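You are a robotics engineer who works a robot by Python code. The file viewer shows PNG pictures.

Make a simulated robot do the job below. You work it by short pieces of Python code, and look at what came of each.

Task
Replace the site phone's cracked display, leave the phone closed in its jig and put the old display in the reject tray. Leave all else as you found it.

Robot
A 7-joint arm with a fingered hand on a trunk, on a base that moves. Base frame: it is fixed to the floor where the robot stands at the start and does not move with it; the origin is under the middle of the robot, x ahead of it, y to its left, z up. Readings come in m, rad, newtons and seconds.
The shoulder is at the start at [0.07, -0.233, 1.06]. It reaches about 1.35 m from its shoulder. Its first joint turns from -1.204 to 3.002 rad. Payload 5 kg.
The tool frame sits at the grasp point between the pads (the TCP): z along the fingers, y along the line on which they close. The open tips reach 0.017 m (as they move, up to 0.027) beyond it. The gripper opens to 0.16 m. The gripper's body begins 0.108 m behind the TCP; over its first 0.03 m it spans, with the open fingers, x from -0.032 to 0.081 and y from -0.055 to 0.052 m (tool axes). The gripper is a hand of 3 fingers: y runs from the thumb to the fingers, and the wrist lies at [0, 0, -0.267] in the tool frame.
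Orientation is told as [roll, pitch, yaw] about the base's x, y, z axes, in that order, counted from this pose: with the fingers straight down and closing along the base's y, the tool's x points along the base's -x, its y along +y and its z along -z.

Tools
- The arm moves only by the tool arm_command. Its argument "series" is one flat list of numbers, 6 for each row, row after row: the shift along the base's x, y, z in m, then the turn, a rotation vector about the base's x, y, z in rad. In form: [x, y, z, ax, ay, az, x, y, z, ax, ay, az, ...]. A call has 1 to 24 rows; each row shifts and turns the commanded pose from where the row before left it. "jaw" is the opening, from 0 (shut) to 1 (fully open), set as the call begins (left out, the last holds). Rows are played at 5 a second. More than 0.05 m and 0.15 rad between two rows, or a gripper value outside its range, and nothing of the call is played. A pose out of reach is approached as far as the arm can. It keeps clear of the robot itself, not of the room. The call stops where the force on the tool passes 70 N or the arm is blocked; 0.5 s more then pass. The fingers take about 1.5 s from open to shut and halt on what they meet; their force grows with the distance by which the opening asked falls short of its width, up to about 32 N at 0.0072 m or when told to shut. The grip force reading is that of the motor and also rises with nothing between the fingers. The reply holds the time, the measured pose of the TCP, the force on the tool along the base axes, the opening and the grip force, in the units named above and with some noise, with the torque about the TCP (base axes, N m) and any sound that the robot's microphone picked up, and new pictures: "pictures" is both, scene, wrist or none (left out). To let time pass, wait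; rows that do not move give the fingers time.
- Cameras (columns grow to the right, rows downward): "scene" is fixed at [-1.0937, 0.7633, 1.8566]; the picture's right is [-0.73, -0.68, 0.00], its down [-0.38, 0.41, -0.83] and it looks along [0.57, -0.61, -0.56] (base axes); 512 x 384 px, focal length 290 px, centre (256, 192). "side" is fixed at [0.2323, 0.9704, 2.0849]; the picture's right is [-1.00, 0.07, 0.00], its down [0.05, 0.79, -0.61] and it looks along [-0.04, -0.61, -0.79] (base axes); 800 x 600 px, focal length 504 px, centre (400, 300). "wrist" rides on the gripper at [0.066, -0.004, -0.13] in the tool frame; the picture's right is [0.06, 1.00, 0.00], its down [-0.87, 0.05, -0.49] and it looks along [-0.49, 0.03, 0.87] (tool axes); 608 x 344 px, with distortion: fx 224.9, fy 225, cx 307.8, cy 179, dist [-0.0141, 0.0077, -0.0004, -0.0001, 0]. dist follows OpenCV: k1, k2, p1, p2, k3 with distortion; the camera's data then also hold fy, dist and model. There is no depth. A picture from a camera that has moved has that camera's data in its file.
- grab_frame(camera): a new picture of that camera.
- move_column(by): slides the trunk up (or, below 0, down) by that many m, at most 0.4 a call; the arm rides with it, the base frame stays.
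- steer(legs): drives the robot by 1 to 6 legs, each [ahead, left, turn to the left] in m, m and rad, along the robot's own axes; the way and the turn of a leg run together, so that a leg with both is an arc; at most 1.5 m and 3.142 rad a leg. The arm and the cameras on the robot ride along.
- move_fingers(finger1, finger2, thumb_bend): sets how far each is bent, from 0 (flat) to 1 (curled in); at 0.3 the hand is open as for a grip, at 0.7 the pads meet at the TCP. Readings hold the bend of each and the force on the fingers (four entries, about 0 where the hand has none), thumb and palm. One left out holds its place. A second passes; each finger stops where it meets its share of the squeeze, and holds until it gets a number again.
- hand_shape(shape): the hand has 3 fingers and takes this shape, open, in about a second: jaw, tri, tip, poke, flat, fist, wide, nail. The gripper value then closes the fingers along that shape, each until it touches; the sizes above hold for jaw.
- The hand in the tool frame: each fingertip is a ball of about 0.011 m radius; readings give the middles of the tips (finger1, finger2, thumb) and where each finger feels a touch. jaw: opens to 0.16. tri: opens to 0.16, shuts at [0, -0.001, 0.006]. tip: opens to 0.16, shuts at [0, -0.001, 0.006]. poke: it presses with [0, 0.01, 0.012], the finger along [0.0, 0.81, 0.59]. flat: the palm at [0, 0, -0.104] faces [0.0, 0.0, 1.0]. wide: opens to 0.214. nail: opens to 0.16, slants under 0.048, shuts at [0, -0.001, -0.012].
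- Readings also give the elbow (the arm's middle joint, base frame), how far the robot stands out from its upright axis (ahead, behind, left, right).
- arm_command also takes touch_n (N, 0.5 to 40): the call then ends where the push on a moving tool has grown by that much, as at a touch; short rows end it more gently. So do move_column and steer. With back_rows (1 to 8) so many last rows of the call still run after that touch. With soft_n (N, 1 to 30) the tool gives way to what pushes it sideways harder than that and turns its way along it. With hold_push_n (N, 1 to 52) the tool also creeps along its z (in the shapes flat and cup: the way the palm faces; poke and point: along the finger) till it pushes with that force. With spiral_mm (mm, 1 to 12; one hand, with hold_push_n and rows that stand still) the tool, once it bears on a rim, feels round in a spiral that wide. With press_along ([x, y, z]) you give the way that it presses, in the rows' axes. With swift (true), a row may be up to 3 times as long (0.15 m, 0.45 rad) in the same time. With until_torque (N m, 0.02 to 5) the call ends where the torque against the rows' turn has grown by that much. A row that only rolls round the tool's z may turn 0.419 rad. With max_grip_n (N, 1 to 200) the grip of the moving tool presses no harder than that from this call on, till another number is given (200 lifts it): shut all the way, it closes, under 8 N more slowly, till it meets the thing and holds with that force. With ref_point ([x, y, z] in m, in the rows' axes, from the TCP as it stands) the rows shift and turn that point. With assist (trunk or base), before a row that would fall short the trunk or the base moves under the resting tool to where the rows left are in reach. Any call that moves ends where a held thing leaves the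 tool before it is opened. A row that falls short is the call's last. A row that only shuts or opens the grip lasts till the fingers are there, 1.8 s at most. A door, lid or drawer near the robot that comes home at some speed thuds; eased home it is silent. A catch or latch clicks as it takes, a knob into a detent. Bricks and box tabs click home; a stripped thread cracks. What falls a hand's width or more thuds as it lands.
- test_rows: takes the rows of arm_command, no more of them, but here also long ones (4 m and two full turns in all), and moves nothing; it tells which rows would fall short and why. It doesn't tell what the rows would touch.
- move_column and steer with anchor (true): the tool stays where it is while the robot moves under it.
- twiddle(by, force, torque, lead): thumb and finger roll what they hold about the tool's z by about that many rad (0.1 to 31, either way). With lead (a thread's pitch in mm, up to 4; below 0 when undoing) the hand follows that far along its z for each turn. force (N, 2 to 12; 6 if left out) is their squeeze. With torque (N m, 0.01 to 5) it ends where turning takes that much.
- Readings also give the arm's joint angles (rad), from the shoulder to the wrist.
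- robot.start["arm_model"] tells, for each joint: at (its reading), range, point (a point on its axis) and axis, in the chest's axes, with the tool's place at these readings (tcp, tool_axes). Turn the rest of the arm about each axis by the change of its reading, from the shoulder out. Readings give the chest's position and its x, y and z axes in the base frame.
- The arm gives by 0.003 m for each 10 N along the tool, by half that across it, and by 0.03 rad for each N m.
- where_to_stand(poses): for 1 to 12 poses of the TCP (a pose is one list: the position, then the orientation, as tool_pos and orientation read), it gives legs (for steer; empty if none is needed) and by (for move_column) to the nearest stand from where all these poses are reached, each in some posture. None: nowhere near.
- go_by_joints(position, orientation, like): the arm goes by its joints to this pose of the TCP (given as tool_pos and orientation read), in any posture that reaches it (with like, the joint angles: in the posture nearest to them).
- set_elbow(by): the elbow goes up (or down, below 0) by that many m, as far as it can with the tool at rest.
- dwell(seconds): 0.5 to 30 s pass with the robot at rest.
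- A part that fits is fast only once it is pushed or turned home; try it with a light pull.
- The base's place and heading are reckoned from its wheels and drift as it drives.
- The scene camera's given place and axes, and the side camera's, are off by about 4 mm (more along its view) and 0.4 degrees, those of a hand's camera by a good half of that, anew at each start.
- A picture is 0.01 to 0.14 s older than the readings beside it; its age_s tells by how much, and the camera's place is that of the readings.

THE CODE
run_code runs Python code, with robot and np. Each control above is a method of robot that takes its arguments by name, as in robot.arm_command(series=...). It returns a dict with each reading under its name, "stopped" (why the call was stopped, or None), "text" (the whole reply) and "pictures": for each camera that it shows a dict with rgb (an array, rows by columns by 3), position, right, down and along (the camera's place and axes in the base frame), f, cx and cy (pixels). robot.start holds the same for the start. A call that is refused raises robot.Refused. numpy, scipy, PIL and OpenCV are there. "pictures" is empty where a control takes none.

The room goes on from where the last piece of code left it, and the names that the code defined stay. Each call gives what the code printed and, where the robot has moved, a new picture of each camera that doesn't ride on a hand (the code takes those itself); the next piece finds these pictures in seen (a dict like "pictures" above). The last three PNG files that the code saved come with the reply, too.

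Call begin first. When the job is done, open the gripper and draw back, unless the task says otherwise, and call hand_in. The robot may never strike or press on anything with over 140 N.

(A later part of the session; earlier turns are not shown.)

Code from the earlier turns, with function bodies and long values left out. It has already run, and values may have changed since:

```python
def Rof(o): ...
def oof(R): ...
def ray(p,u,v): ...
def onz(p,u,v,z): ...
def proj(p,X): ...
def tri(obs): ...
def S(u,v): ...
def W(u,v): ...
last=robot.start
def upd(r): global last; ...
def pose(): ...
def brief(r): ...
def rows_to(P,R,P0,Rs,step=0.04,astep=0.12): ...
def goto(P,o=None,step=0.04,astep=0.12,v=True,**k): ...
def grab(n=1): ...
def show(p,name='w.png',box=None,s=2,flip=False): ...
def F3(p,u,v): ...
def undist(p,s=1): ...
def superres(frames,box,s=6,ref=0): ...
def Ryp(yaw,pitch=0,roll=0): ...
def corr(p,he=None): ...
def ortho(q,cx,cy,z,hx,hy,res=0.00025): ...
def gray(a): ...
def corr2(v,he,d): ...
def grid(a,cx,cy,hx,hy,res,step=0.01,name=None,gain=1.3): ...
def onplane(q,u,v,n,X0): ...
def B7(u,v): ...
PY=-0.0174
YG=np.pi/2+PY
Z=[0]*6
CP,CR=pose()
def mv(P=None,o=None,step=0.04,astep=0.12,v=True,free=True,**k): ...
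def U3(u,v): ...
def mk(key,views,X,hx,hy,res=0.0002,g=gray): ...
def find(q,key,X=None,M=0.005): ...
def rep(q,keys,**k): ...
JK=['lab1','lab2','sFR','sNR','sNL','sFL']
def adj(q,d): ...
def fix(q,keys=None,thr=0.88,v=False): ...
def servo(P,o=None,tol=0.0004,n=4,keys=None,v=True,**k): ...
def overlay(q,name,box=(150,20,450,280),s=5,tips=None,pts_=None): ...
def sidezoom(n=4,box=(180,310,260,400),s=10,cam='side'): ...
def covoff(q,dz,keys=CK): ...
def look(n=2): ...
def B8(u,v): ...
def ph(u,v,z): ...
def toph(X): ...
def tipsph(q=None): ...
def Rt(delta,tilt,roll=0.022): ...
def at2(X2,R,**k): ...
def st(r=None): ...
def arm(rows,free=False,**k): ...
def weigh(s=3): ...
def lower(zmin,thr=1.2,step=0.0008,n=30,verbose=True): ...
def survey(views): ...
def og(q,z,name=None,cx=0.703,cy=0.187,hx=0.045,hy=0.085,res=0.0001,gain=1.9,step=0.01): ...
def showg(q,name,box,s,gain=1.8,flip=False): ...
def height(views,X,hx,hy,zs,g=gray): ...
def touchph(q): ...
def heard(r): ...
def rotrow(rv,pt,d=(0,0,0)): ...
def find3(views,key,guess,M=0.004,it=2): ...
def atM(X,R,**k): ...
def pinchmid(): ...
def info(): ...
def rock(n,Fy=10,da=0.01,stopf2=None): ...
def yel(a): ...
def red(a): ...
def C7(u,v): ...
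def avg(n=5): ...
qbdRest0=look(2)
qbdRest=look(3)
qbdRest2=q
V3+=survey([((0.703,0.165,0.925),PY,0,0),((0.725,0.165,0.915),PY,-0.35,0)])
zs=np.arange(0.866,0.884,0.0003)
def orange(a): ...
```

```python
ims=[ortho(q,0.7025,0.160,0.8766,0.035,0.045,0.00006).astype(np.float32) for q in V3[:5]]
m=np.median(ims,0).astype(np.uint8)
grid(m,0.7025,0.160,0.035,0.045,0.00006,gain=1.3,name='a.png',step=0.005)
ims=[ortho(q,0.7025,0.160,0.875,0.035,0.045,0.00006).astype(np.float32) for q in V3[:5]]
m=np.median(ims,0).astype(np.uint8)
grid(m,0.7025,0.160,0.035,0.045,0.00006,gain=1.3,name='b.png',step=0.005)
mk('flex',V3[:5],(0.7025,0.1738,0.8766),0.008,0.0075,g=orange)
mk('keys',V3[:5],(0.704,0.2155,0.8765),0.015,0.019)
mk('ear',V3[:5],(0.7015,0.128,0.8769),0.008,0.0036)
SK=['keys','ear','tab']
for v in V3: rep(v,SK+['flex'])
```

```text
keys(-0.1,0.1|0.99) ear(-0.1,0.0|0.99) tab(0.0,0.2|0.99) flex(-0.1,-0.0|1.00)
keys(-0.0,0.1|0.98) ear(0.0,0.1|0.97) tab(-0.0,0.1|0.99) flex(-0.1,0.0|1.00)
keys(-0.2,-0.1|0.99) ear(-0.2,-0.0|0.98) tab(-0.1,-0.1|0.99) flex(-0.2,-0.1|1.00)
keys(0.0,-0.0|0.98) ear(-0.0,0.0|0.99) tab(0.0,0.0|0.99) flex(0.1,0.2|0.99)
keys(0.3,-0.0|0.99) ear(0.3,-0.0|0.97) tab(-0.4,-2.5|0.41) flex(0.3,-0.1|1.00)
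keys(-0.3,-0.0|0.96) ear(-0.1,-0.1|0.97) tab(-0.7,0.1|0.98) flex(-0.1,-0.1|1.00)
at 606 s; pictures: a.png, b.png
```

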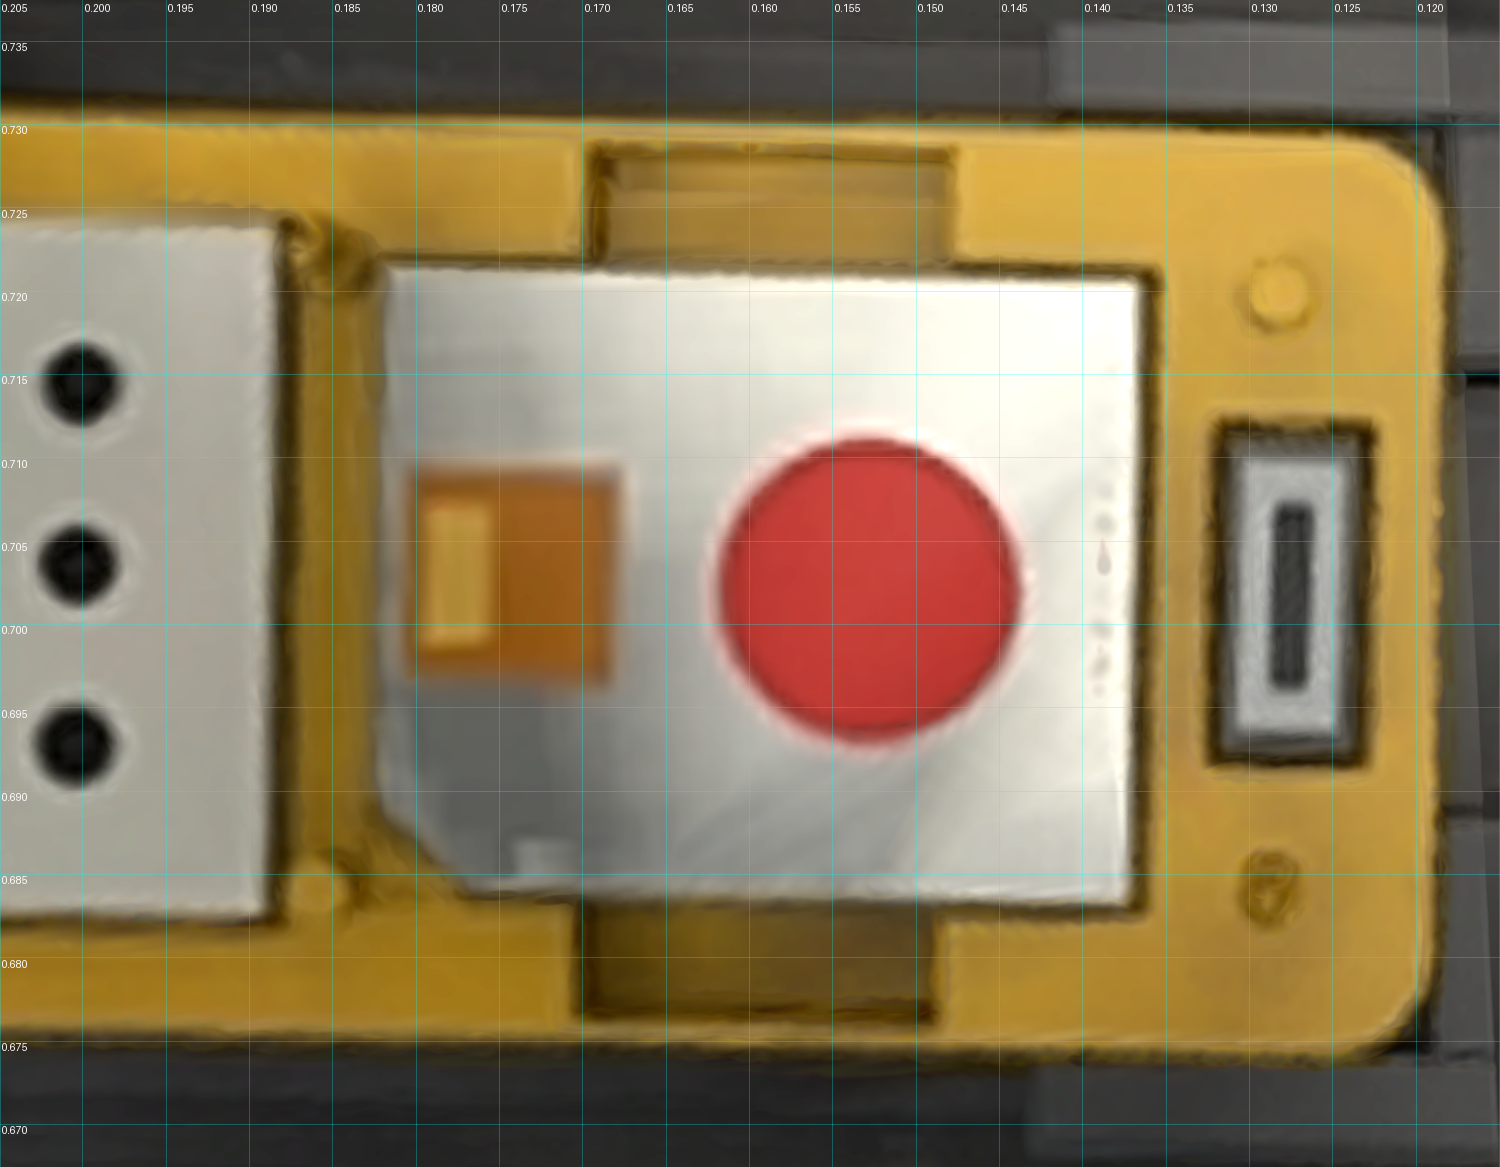

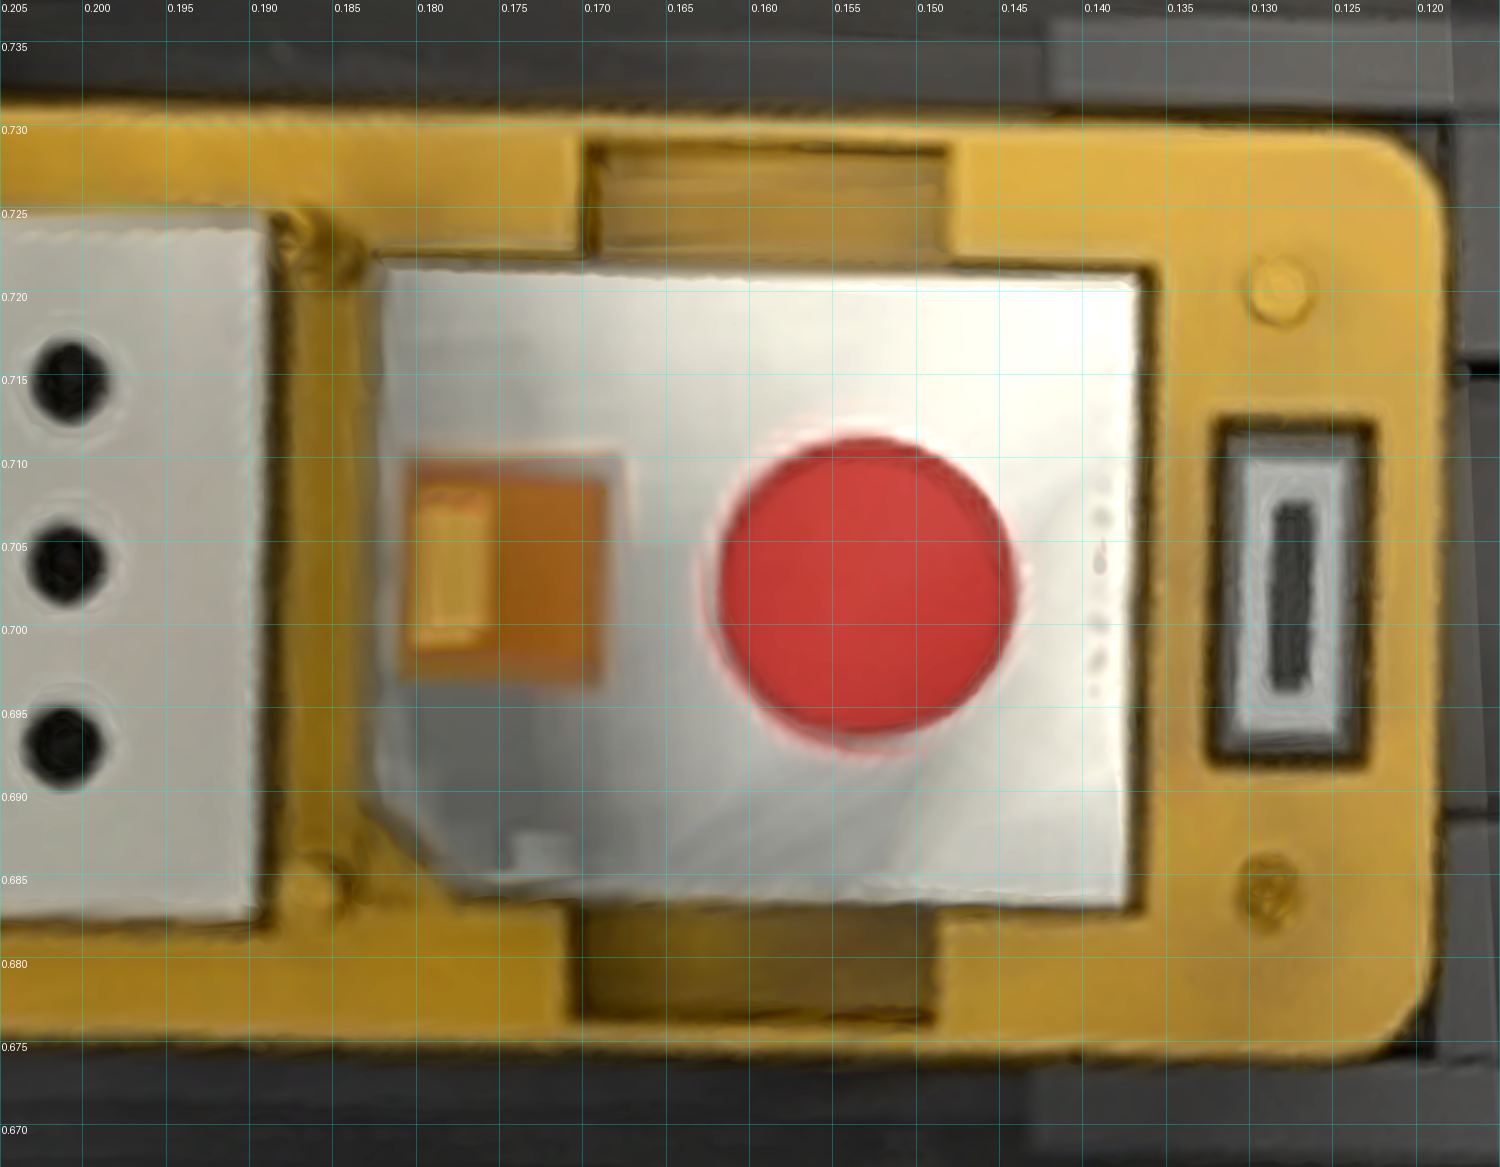

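```python
from scipy.spatial.transform import Rotation as Rot_
def Rtilt(th,yaw=YG):
    ax=np.array([np.cos(yaw),np.sin(yaw),0])   # horizontal axis across the pinch line
    return Rot_.from_rotvec(ax*th).as_matrix()@Rof([0,0,yaw])
RD=Rtilt(0.025)
print('thumb tip dz',(RD@np.array([0,-0.025,0]))[2])
mv([0.703,0.16,0.95],[0,0,YG],v=False)
r=upd(robot.hand_shape(shape='nail')); arm([Z]*8,jaw=0.205)
mv([0.7017,0.1585,0.895],RD); mv([0.7017,0.1585,0.880],RD,step=0.005)
q=fix(look(3),JK,v=True); print(q['tp'],tipsph(q).round(4))
lower(0.871,thr=1.2,step=0.0007); info()
q=fix(look(3),JK,v=True); print(q['tp'],touchph(q)); rep(q,SK+['flex'])
showg(q,'w.png',(200,90,420,250),6,gain=1.5)
```

```text
thumb tip dz -0.0006249348978678084
t 615.1 pos [0.6999, 0.1578, 0.8964] ori [0.025, -0.004, 1.558] F [0.0, 0.1, -0.8] M [0.0, -0.03, 0.03] open 0.0342 gf 0.1 stop None
t 616.2 pos [0.6994, 0.1588, 0.8807] ori [0.025, -0.004, 1.558] F [0.5, 0.4, 0.2] M [-0.02, 0.02, 0.0] open 0.0342 gf 0.1 stop None
['sFR', 'sNR', 'sNL', 'sFL'] [ 1.1397  0.8413 -0.4079 -0.9852  0.6458 -1.8044] rms 0.25
[0.7005 0.1588 0.8798] [[-0.0297 -0.0383  0.8914]
 [-0.0296 -0.0087  0.8919]
 [ 0.0268 -0.0239  0.8923]]
0.8793 pos [0.7012, 0.1576, 0.8811] [0.025, -0.004, 1.558] F [-0.35, -0.05, 0.06] M [-0.04, 0.01, 0.0] open 0.0342 gf 0.0 ff [0.0, 0.1, 0.0] 
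0.8786 pos [0.7013, 0.1591, 0.8787] [0.025, -0.004, 1.558] F [0.35, 0.23, -0.08] M [-0.02, 0.0, 0.03] open 0.0342 gf 0.1 ff [0.1, 0.1, 0.0] 
0.8779 pos [0.7014, 0.159, 0.8787] [0.025, -0.004, 1.558] F [-0.25, -0.08, 0.02] M [0.01, -0.02, 0.01] open 0.0342 gf 0.1 ff [0.0, 0.1, 0.1] 
0.8772 pos [0.7008, 0.1585, 0.8776] [0.025, -0.004, 1.558] F [0.16, 0.11, 0.08] M [-0.04, -0.01, 0.0] open 0.0342 gf 0.1 ff [0.0, 0.0, 0.1] 
0.8765 pos [0.7014, 0.1582, 0.8771] [0.025, -0.004, 1.558] F [0.09, 0.08, 0.12] M [-0.02, 0.01, 0.05] open 0.0342 gf 0.0 ff [0.0, 0.1, 0.1] 
0.8758 pos [0.7013, 0.1582, 0.8771] [0.025, -0.004, 1.558] F [0.13, -0.04, -0.19] M [-0.04, 0.02, 0.02] open 0.0342 gf 0.0 ff [0.0, 0.0, 0.0] 
0.8751 pos [0.7005, 0.1579, 0.8752] [0.025, -0.004, 1.558] F [-0.04, 0.14, 0.88] M [0.01, 0.0, 0.04] open 0.0341 gf 0.2 ff [0.0, 0.0, 0.6] 
0.8744 pos [0.7002, 0.1584, 0.8751] [0.023, -0.004, 1.558] F [0.3, -0.3, 2.68] M [-0.06, -0.07, 0.05] open 0.0333 gf 0.2 ff [0.0, 0.1, 2.9] 
pos [0.7002, 0.1584, 0.8751] [0.023, -0.004, 1.558] F [0.3, -0.3, 2.68] M [-0.06, -0.07, 0.05] open 0.0333 gf 0.2 ff [0.0, 0.1, 2.9] 
    [0.67, 0.67, 0.53] [[0.0144, 0.0276, -0.011], [-0.0152, 0.0274, -0.0114], [-0.0001, -0.0282, -0.0125]] [None, None, [0.0023, -0.0198, -0.0016]]
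['sFR', 'sNR', 'sNL', 'sFL'] [ 0.7232  0.6773  0.0686 -0.1082  0.0371 -0.4751] rms 0.23
[0.7008 0.1586 0.8755] [None, None, array([ 0.0178, -0.0263,  0.8766])]
keys(-0.1,0.3|0.97) ear(0.0,0.1|0.97) tab(-0.0,0.1|0.98) flex(-0.3,0.3|1.00)
at 624 s; pictures: scene, side, w.png
```

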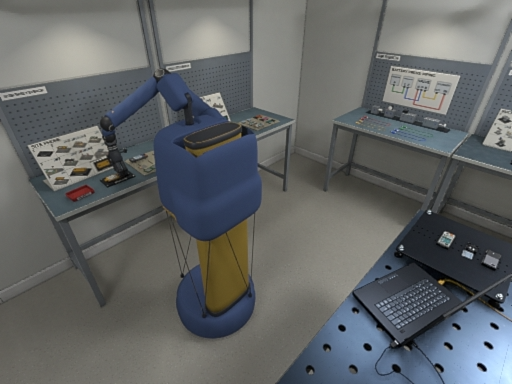

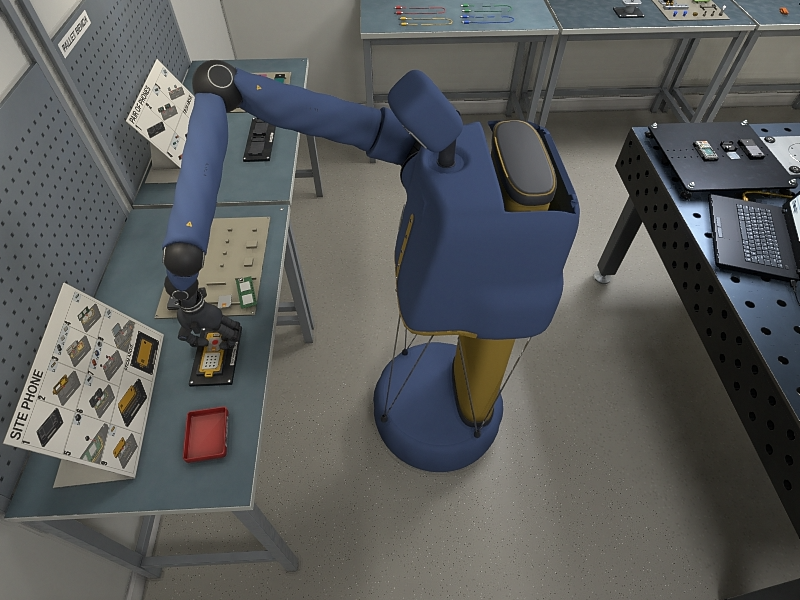

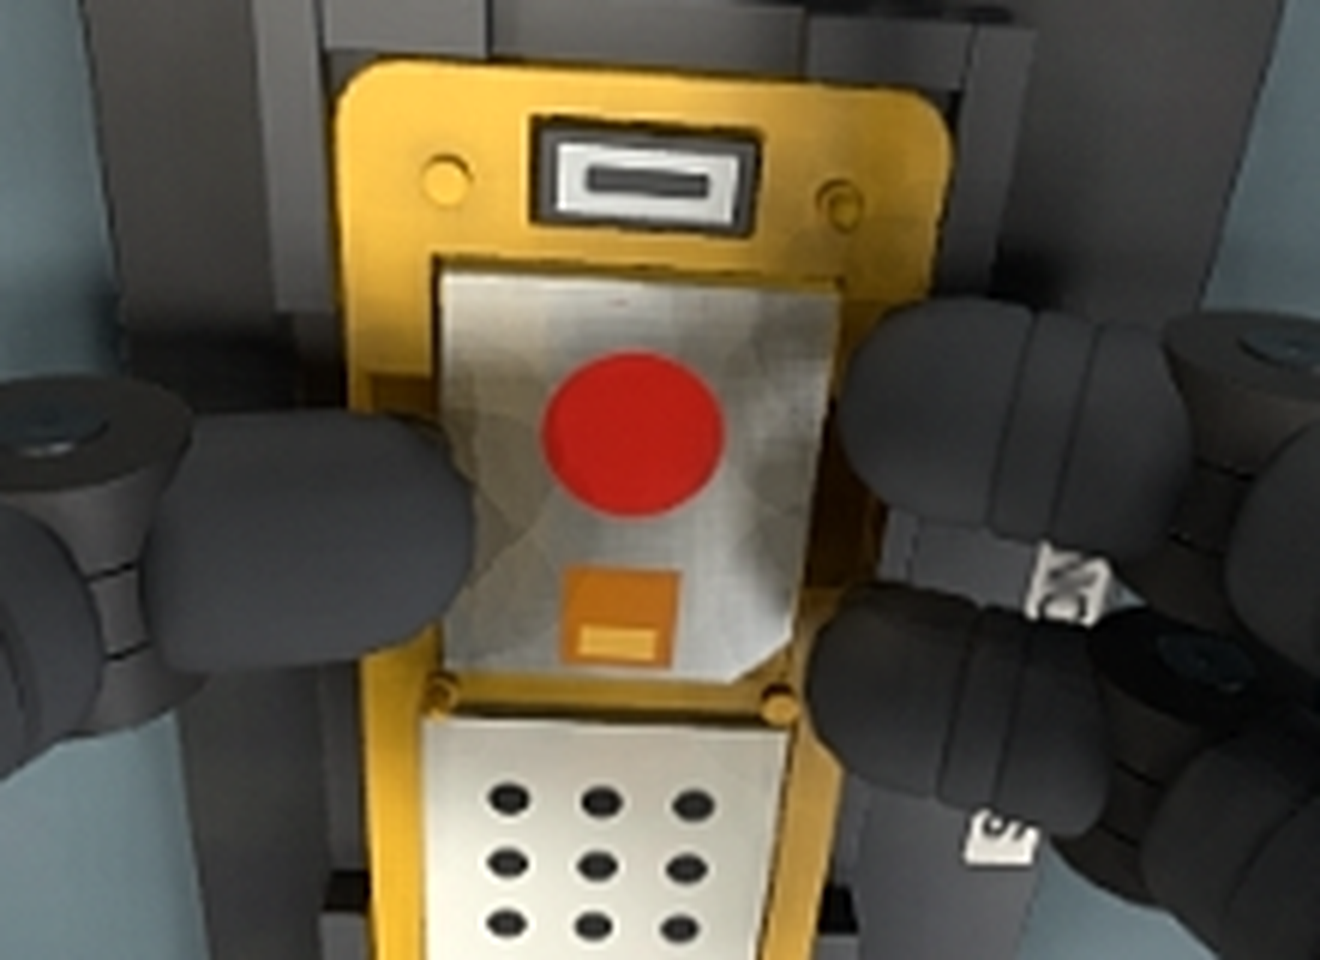

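```python
mv(CP+[0,0,0.005],RD,step=0.003,v=False,free=False)
arm([Z]*4,jaw=0.26); arm([Z]*5,jaw=0.222)
mv([0.7042,0.1585,0.8785],RD,step=0.003)
lower(0.871,thr=1.5,step=0.0007); info()
q=fix(look(3),JK,v=True); print(q['tp'],touchph(q)); rep(q,SK+['flex'])
showg(q,'w.png',(200,90,420,250),6,gain=1.5)
```

```text
t 627.5 pos [0.7047, 0.1585, 0.8789] ori [0.025, -0.004, 1.558] F [-0.5, -0.4, -1.2] M [0.02, -0.01, -0.01] open 0.0365 gf 0.1 stop None
0.8778 pos [0.7046, 0.1578, 0.8784] [0.025, -0.004, 1.558] F [-0.03, 0.06, 0.18] M [-0.01, -0.01, -0.03] open 0.0365 gf 0.0 ff [0.0, 0.1, 0.0] 
0.8771 pos [0.7043, 0.1577, 0.8776] [0.025, -0.004, 1.558] F [-0.11, -0.12, 0.23] M [-0.02, -0.01, -0.01] open 0.0365 gf 0.1 ff [0.0, 0.0, 0.0] 
0.8764 pos [0.7048, 0.1591, 0.8763] [0.025, -0.004, 1.558] F [-0.17, 0.46, -0.38] M [0.0, 0.0, 0.01] open 0.0365 gf 0.0 ff [0.1, 0.0, 0.0] 
0.8757 pos [0.7048, 0.159, 0.8763] [0.025, -0.004, 1.558] F [0.63, -0.31, 0.15] M [-0.01, 0.04, 0.03] open 0.0365 gf 0.1 ff [0.0, 0.0, 0.0] 
0.8750 pos [0.7028, 0.1591, 0.8748] [0.025, -0.004, 1.558] F [0.06, 0.17, -0.03] M [-0.02, 0.0, -0.01] open 0.0365 gf 0.1 ff [0.0, 0.0, 0.0] 
0.8743 pos [0.7028, 0.158, 0.8752] [0.025, -0.004, 1.558] F [-0.01, 0.09, -0.21] M [0.02, -0.01, 0.01] open 0.0365 gf 0.1 ff [0.0, 0.0, 0.0] 
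0.8736 pos [0.7031, 0.157, 0.8735] [0.025, -0.004, 1.558] F [0.36, 0.21, 0.42] M [-0.01, 0.0, 0.03] open 0.0365 gf 0.1 ff [0.1, 0.1, 0.0] 
0.8729 pos [0.7033, 0.1573, 0.8731] [0.023, -0.004, 1.558] F [0.39, -0.25, 0.78] M [-0.01, 0.0, -0.07] open 0.0365 gf 0.0 ff [0.1, 0.0, 1.5] 
0.8722 pos [0.704, 0.1576, 0.8738] [0.021, -0.005, 1.557] F [0.43, -0.16, 2.72] M [0.03, -0.09, 0.01] open 0.0359 gf 0.0 ff [0.0, 0.0, 3.2] 
pos [0.704, 0.1576, 0.8738] [0.021, -0.005, 1.557] F [0.43, -0.16, 2.72] M [0.03, -0.09, 0.01] open 0.0359 gf 0.0 ff [0.0, 0.0, 3.2] 
    [0.66, 0.66, 0.52] [[0.0155, 0.0279, -0.0117], [-0.015, 0.0284, -0.0121], [0.0001, -0.0295, -0.0132]] [None, None, [0.0001, -0.0273, -0.0025]]
['sFR', 'sNR', 'sNL', 'sFL'] [ 1.2266  0.6134 -0.6268 -2.6781 -0.2803  0.4874] rms 0.26
[0.7041 0.1586 0.8737] [None, None, array([ 0.0286, -0.024 ,  0.8757])]
keys(-0.1,0.4|0.97) ear(-0.1,0.1|0.95) tab(0.0,0.1|0.98) flex(-0.3,0.3|1.00)
at 636 s; pictures: scene, side, w.png
```

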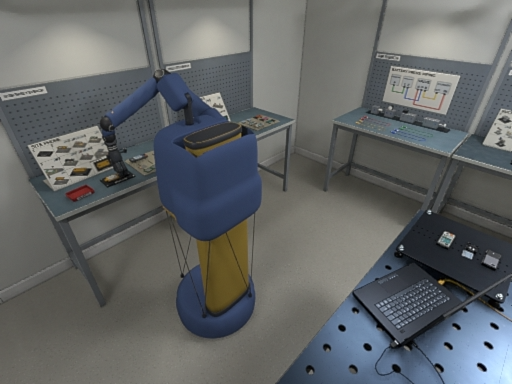

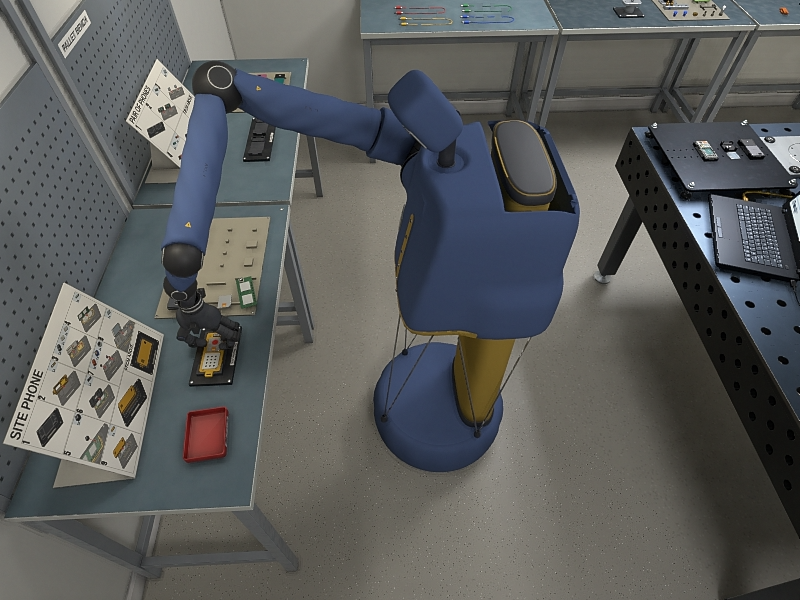

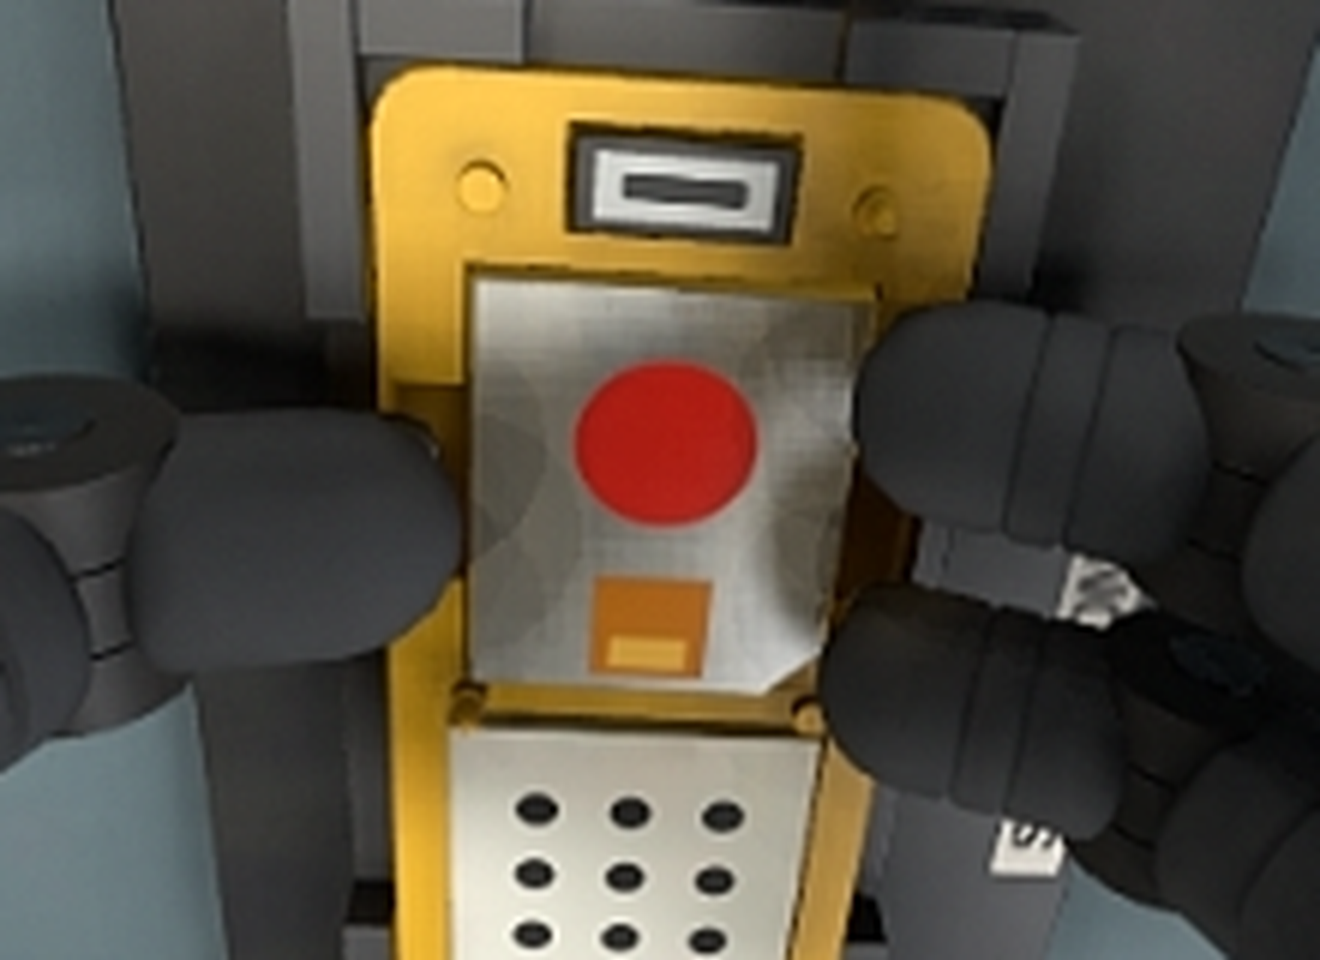

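```python
RD=Rtilt(0.008)
mv([0.7036,0.1585,0.8722],RD,free=False); info()
r=arm([Z]*8,jaw=0.10,max_grip_n=5,hold_push_n=3); info(); print(CP)
avg(3)
q=fix(look(3),JK,v=True); print(q['tp'],touchph(q)); rep(q,SK+['flex'])
showg(q,'w.png',(200,90,420,250),6,gain=1.5)
```

```text
t 636.1 pos [0.7043, 0.1591, 0.8745] ori [0.007, -0.006, 1.558] F [0.2, -0.5, 4.2] M [0.03, -0.07, -0.02] open 0.0359 gf 0.1 stop None
pos [0.7043, 0.1591, 0.8745] [0.007, -0.006, 1.558] F [0.2, -0.5, 4.2] M [0.03, -0.07, -0.02] open 0.0359 gf 0.1 ff [0.2, 0.0, 3.2] 
    [0.66, 0.66, 0.52] [[0.0155, 0.0279, -0.0117], [-0.015, 0.0284, -0.0121], [0.0003, -0.0297, -0.0133]] [None, None, [0.0001, -0.0282, -0.0008]]
pos [0.7042, 0.1591, 0.8743] [0.008, -0.006, 1.558] F [-0.39, -0.2, 2.86] M [0.01, -0.05, -0.03] open 0.0294 gf 4.8 ff [3.6, 2.7, 6.5] 
    [0.68, 0.68, 0.52] [[0.0151, 0.0251, -0.012], [-0.0154, 0.0245, -0.0122], [-0.0011, -0.0281, -0.013]] [[0.0178, 0.0183, -0.001], [-0.0128, 0.0182, -0.0018], [-0.0023, -0.022, -0.0019]]
[0.7042 0.1591 0.8743]
tips [[15.1, 25.1, -12.0], [-15.4, 24.5, -12.2], [-1.1, -28.1, -13.0]] touch [[18.5, 18.0, -1.9], [-13.0, 18.4, -2.0], [-1.9, -22.1, -1.9]] ff [3.7 2.7 6.4]
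['sFR', 'sNR', 'sNL', 'sFL'] [ 0.0577  0.5281 -0.5933 -3.3023  1.6264 -0.2938] rms 0.36
[0.7033 0.1586 0.8735] [array([-0.0173, -0.0422,  0.8756]), array([-0.0178, -0.0116,  0.876 ]), array([ 0.0221, -0.0217,  0.875 ])]
keys(0.6,0.3|0.97) ear(0.7,0.0|0.97) tab(0.9,-0.0|0.98) flex(1.1,0.1|1.00)
at 639 s; pictures: scene, side, w.png
```

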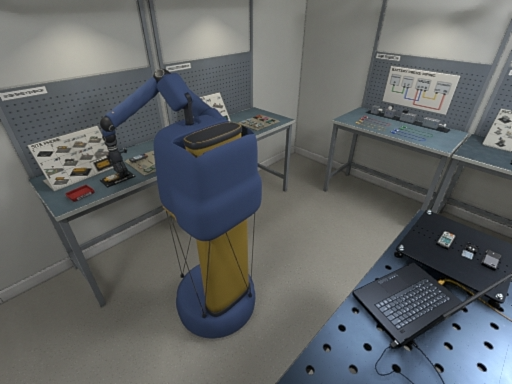

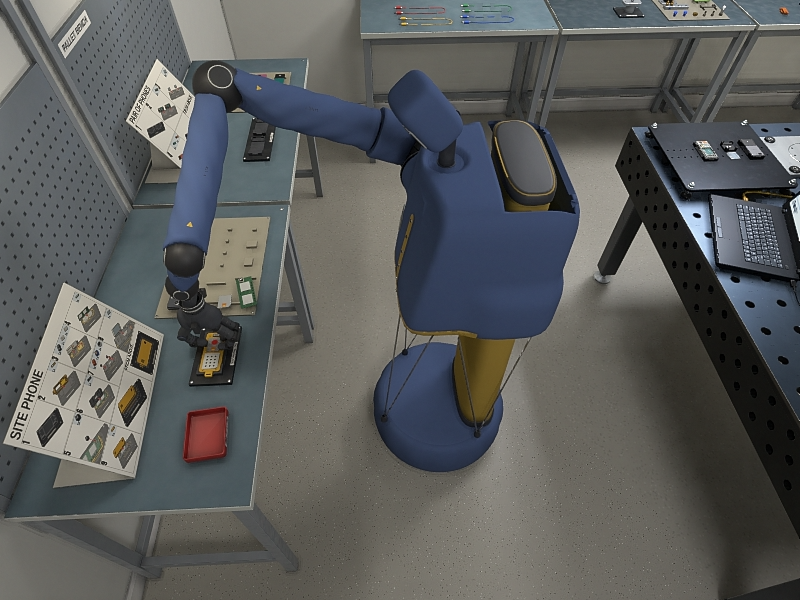

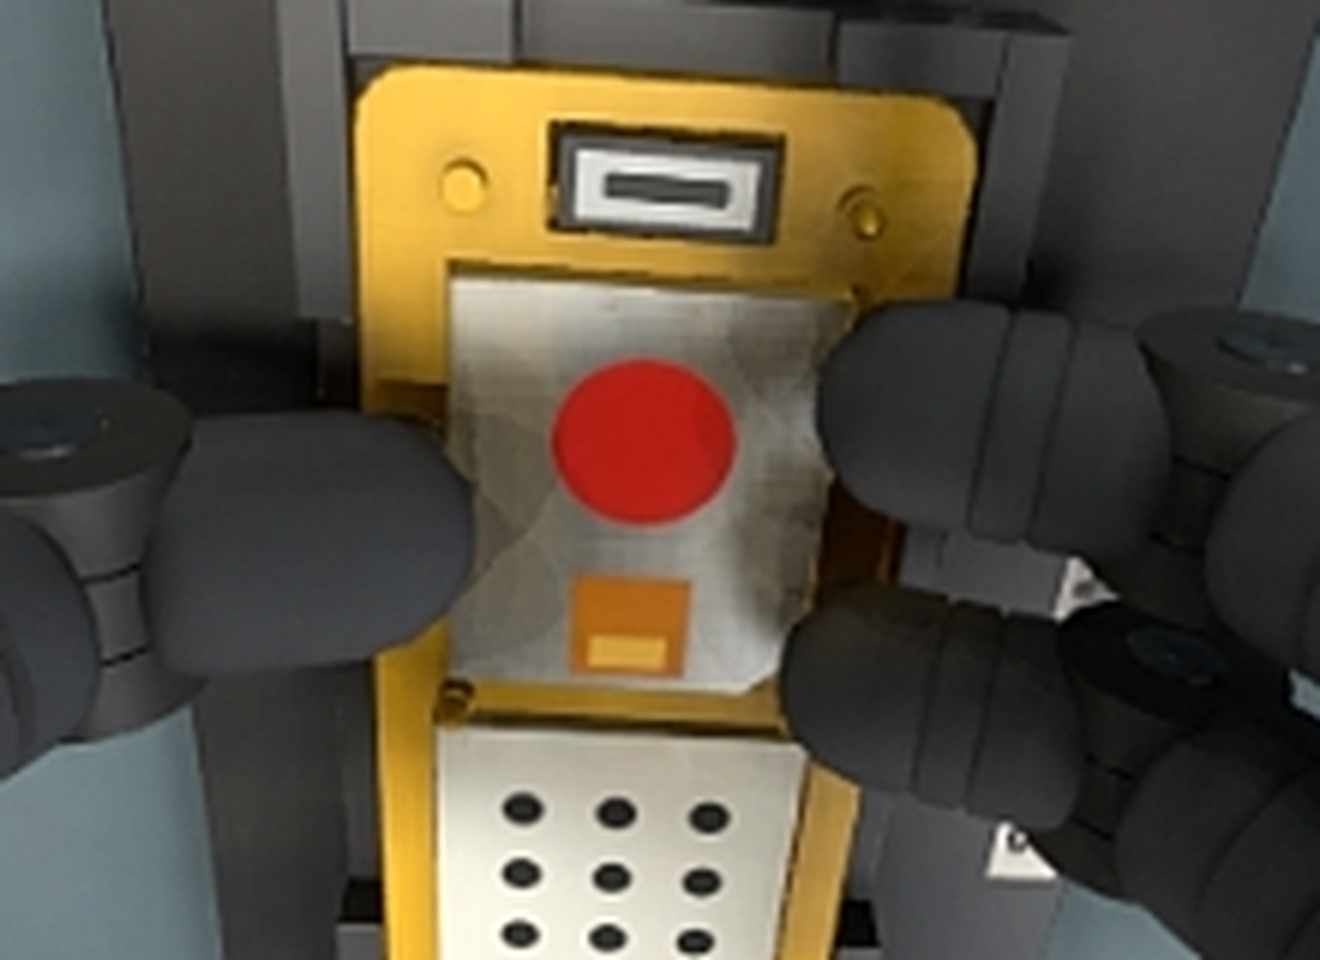

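```python
for i in range(7):
    fx=last['mean force'][0]
    dx=0.0003 if fx>0.8 else (-0.0003 if fx<-0.8 else 0)
    r=arm([[dx,0,0.001,0,0,0],Z,Z,Z]); info()
    if r['stopped'] or min(r['finger forces'][k] for k in (0,1,4))<0.4: break
    if i%2==1:
        q=fix(look(2),JK); print(q['tp']); rep(q,SK+['flex'])
q=fix(look(2),JK); print(q['tp']); rep(q,SK+['flex'])
showg(q,'w.png',(200,90,420,250),6,gain=1.5)
```

```text
pos [0.7045, 0.159, 0.8745] [0.008, -0.006, 1.558] F [-0.19, 0.31, 1.0] M [0.02, -0.02, 0.0] open 0.0293 gf 5.4 ff [2.7, 2.2, 5.6] 
    [0.68, 0.68, 0.52] [[0.0151, 0.0251, -0.012], [-0.0154, 0.0245, -0.0122], [-0.0011, -0.0281, -0.013]] [[0.0169, 0.0177, -0.002], [-0.0122, 0.0181, -0.0025], [-0.0023, -0.0212, -0.0019]]
pos [0.7046, 0.1581, 0.8743] [0.011, -0.006, 1.557] F [-0.7, -0.13, -0.32] M [0.02, -0.01, 0.0] open 0.0291 gf 4.8 ff [2.6, 2.6, 4.3] 
    [0.68, 0.68, 0.52] [[0.0151, 0.0251, -0.012], [-0.0154, 0.0245, -0.0122], [-0.0011, -0.0281, -0.013]] [[0.0166, 0.0177, -0.0019], [-0.0125, 0.018, -0.0023], [-0.0029, -0.0194, -0.0017]]
[0.7036 0.1583 0.8744]
keys(0.9,0.1|0.97) ear(1.1,-0.1|0.96) tab(1.1,-0.1|0.99) flex(1.4,0.3|1.00)
pos [0.7038, 0.1593, 0.8761] [0.011, -0.006, 1.557] F [-0.14, -0.07, -0.26] M [0.02, -0.03, -0.02] open 0.0291 gf 5.1 ff [2.5, 2.6, 4.2] 
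    [0.68, 0.68, 0.52] [[0.0151, 0.0251, -0.012], [-0.0154, 0.0245, -0.0122], [-0.0011, -0.0281, -0.013]] [[0.0173, 0.018, -0.002], [-0.012, 0.0182, -0.0023], [-0.0029, -0.0195, -0.0016]]
pos [0.7032, 0.1577, 0.8764] [0.011, -0.006, 1.557] F [-1.22, 0.14, -0.66] M [0.02, -0.04, -0.03] open 0.0291 gf 5.3 ff [2.7, 2.9, 4.1] 
    [0.68, 0.68, 0.52] [[0.0151, 0.0251, -0.012], [-0.0154, 0.0245, -0.0122], [-0.0011, -0.0281, -0.013]] [[0.0166, 0.0185, -0.0024], [-0.0123, 0.0178, -0.0021], [-0.003, -0.0204, -0.0021]]
[0.7037 0.1583 0.8765]
keys(0.9,0.3|0.97) ear(1.1,-0.0|0.96) tab(0.9,-0.0|0.99) flex(1.4,1.7|1.00)
pos [0.7038, 0.157, 0.877] [0.011, -0.006, 1.557] F [0.01, 0.19, -0.07] M [0.06, 0.03, -0.03] open 0.0291 gf 4.8 ff [2.3, 2.4, 4.7] 
    [0.68, 0.68, 0.52] [[0.0151, 0.0251, -0.012], [-0.0154, 0.0245, -0.0122], [-0.0011, -0.0281, -0.013]] [[0.0171, 0.0186, -0.0016], [-0.0123, 0.0177, -0.0019], [-0.002, -0.0198, -0.0023]]
pos [0.703, 0.1589, 0.8788] [0.011, -0.006, 1.557] F [0.03, -0.06, -0.19] M [-0.01, 0.02, 0.0] open 0.0291 gf 5.0 ff [2.3, 2.5, 4.6] 
    [0.68, 0.68, 0.52] [[0.0151, 0.0251, -0.012], [-0.0154, 0.0245, -0.0122], [-0.0011, -0.0281, -0.013]] [[0.0168, 0.0184, -0.0018], [-0.012, 0.0182, -0.0024], [-0.0022, -0.0199, -0.0028]]
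[0.7026 0.1587 0.8783]
keys(0.9,0.3|0.96) ear(1.1,0.0|0.96) tab(1.2,0.0|0.98) flex(0.3,3.2|0.99)
pos [0.703, 0.1582, 0.8794] [0.011, -0.006, 1.557] F [0.04, -0.14, -0.04] M [-0.01, -0.01, 0.02] open 0.0289 gf 5.0 ff [2.4, 1.9, 4.5] 
    [0.68, 0.68, 0.52] [[0.0145, 0.0242, -0.0125], [-0.0148, 0.024, -0.0122], [-0.0011, -0.0281, -0.013]] [[0.0166, 0.018, -0.002], [-0.0126, 0.0175, -0.0023], [-0.0012, -0.0195, -0.0005]]
[0.703  0.1585 0.879 ]
keys(0.9,0.2|0.96) ear(1.0,-0.0|0.96) tab(1.0,-0.0|0.99) flex(1.1,3.4|0.99)
at 646 s; pictures: scene, side, w.png
```

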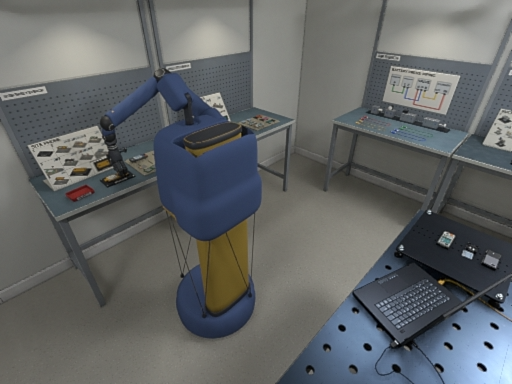

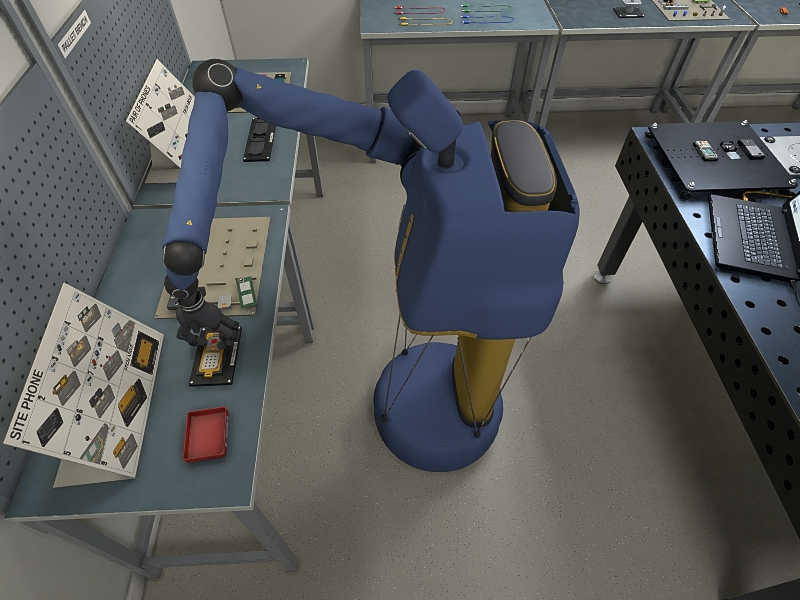

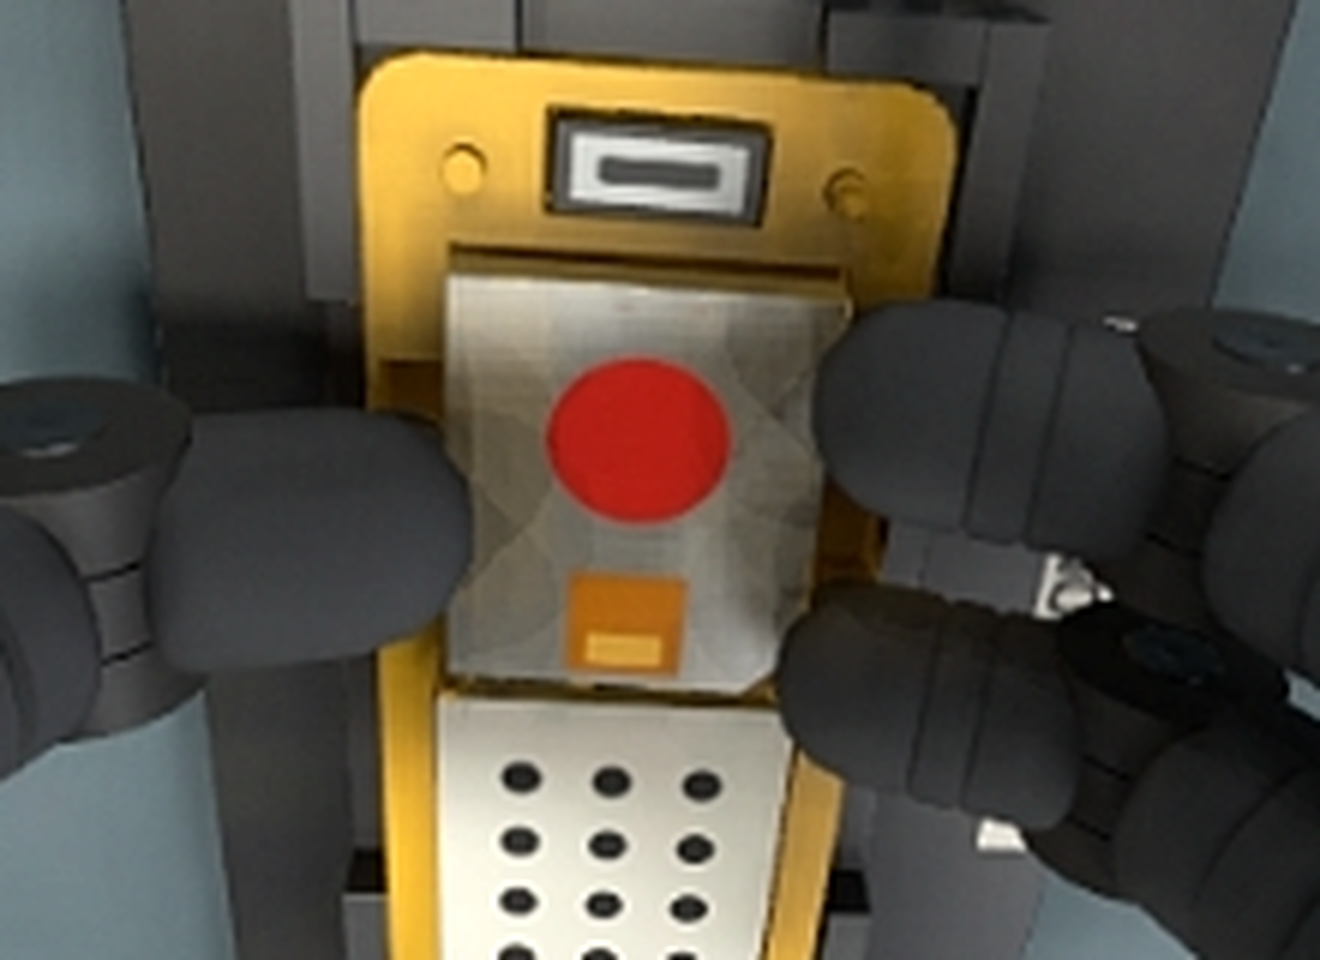

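```python
qdOld=q
r=mv([CP[0],CP[1],0.893],RD,step=0.002); 
if not r['stopped']:
    r=mv([0.70,0.30,0.893],RD,step=0.006); info()
    qt1=look(3)
if not r['stopped']:
    r=mv([0.68,0.36,0.90],RD,step=0.006); info()
    qt2=look(3)
showg(qt1,'a.png',(150,100,470,344),4,gain=1.5)
showg(qt2,'b.png',(150,100,470,344),4,gain=1.5)
zs=np.arange(0.85,0.895,0.001)
def redness(a): a=a.astype(np.float32); return a[...,0]-a[...,1]
sp=robot.grab_frame(camera='side')['pictures']['side']
print({k:v for k,v in sp.items() if k!='rgb'})
```

```text
t 647.3 pos [0.7037, 0.1592, 0.8916] ori [0.005, -0.001, 1.549] F [0.0, 0.2, -0.2] M [0.0, -0.02, 0.0] open 0.0289 gf 5.2 stop None
t 653.6 pos [0.6988, 0.2995, 0.8914] ori [0.01, 0.001, 1.554] F [-0.3, 0.1, -0.5] M [0.01, 0.01, 0.0] open 0.0284 gf 4.6 stop None
pos [0.6988, 0.2995, 0.8914] [0.01, 0.001, 1.554] F [0.0, -0.16, 0.21] M [0.01, 0.01, 0.0] open 0.0284 gf 4.6 ff [2.6, 1.7, 4.3] 
    [0.68, 0.68, 0.52] [[0.0144, 0.0252, -0.0124], [-0.0146, 0.0237, -0.0113], [-0.0011, -0.0281, -0.013]] [[0.0155, 0.0181, -0.002], [-0.0128, 0.0175, -0.0003], [-0.0005, -0.02, -0.0018]]
t 656.5 pos [0.6783, 0.3607, 0.8994] ori [0.01, 0.001, 1.554] F [0.7, -0.4, -0.7] M [0.01, -0.01, -0.01] open 0.0287 gf 5.3 stop None
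pos [0.6783, 0.3607, 0.8994] [0.01, 0.001, 1.554] F [0.7, -0.4, -0.7] M [0.01, -0.01, -0.01] open 0.0287 gf 5.3 ff [2.3, 2.4, 4.7] 
    [0.68, 0.68, 0.52] [[0.0144, 0.0252, -0.0124], [-0.0152, 0.0248, -0.0124], [-0.0011, -0.0281, -0.013]] [[0.0157, 0.0187, -0.0017], [-0.0137, 0.0172, -0.0021], [-0.0003, -0.0205, -0.0021]]
{'position': array([0.2323, 0.9704, 2.0849]), 'right': array([-0.9978,  0.0656,  0.    ]), 'down': array([ 0.0519,  0.7891, -0.612 ]), 'along': array([-0.0401, -0.6107, -0.7908]), 'f': 503.6, 'cx': 400.0, 'cy': 300.0, 'age_s': 0.06}
at 656 s; pictures: scene, side, a.png, b.png
```

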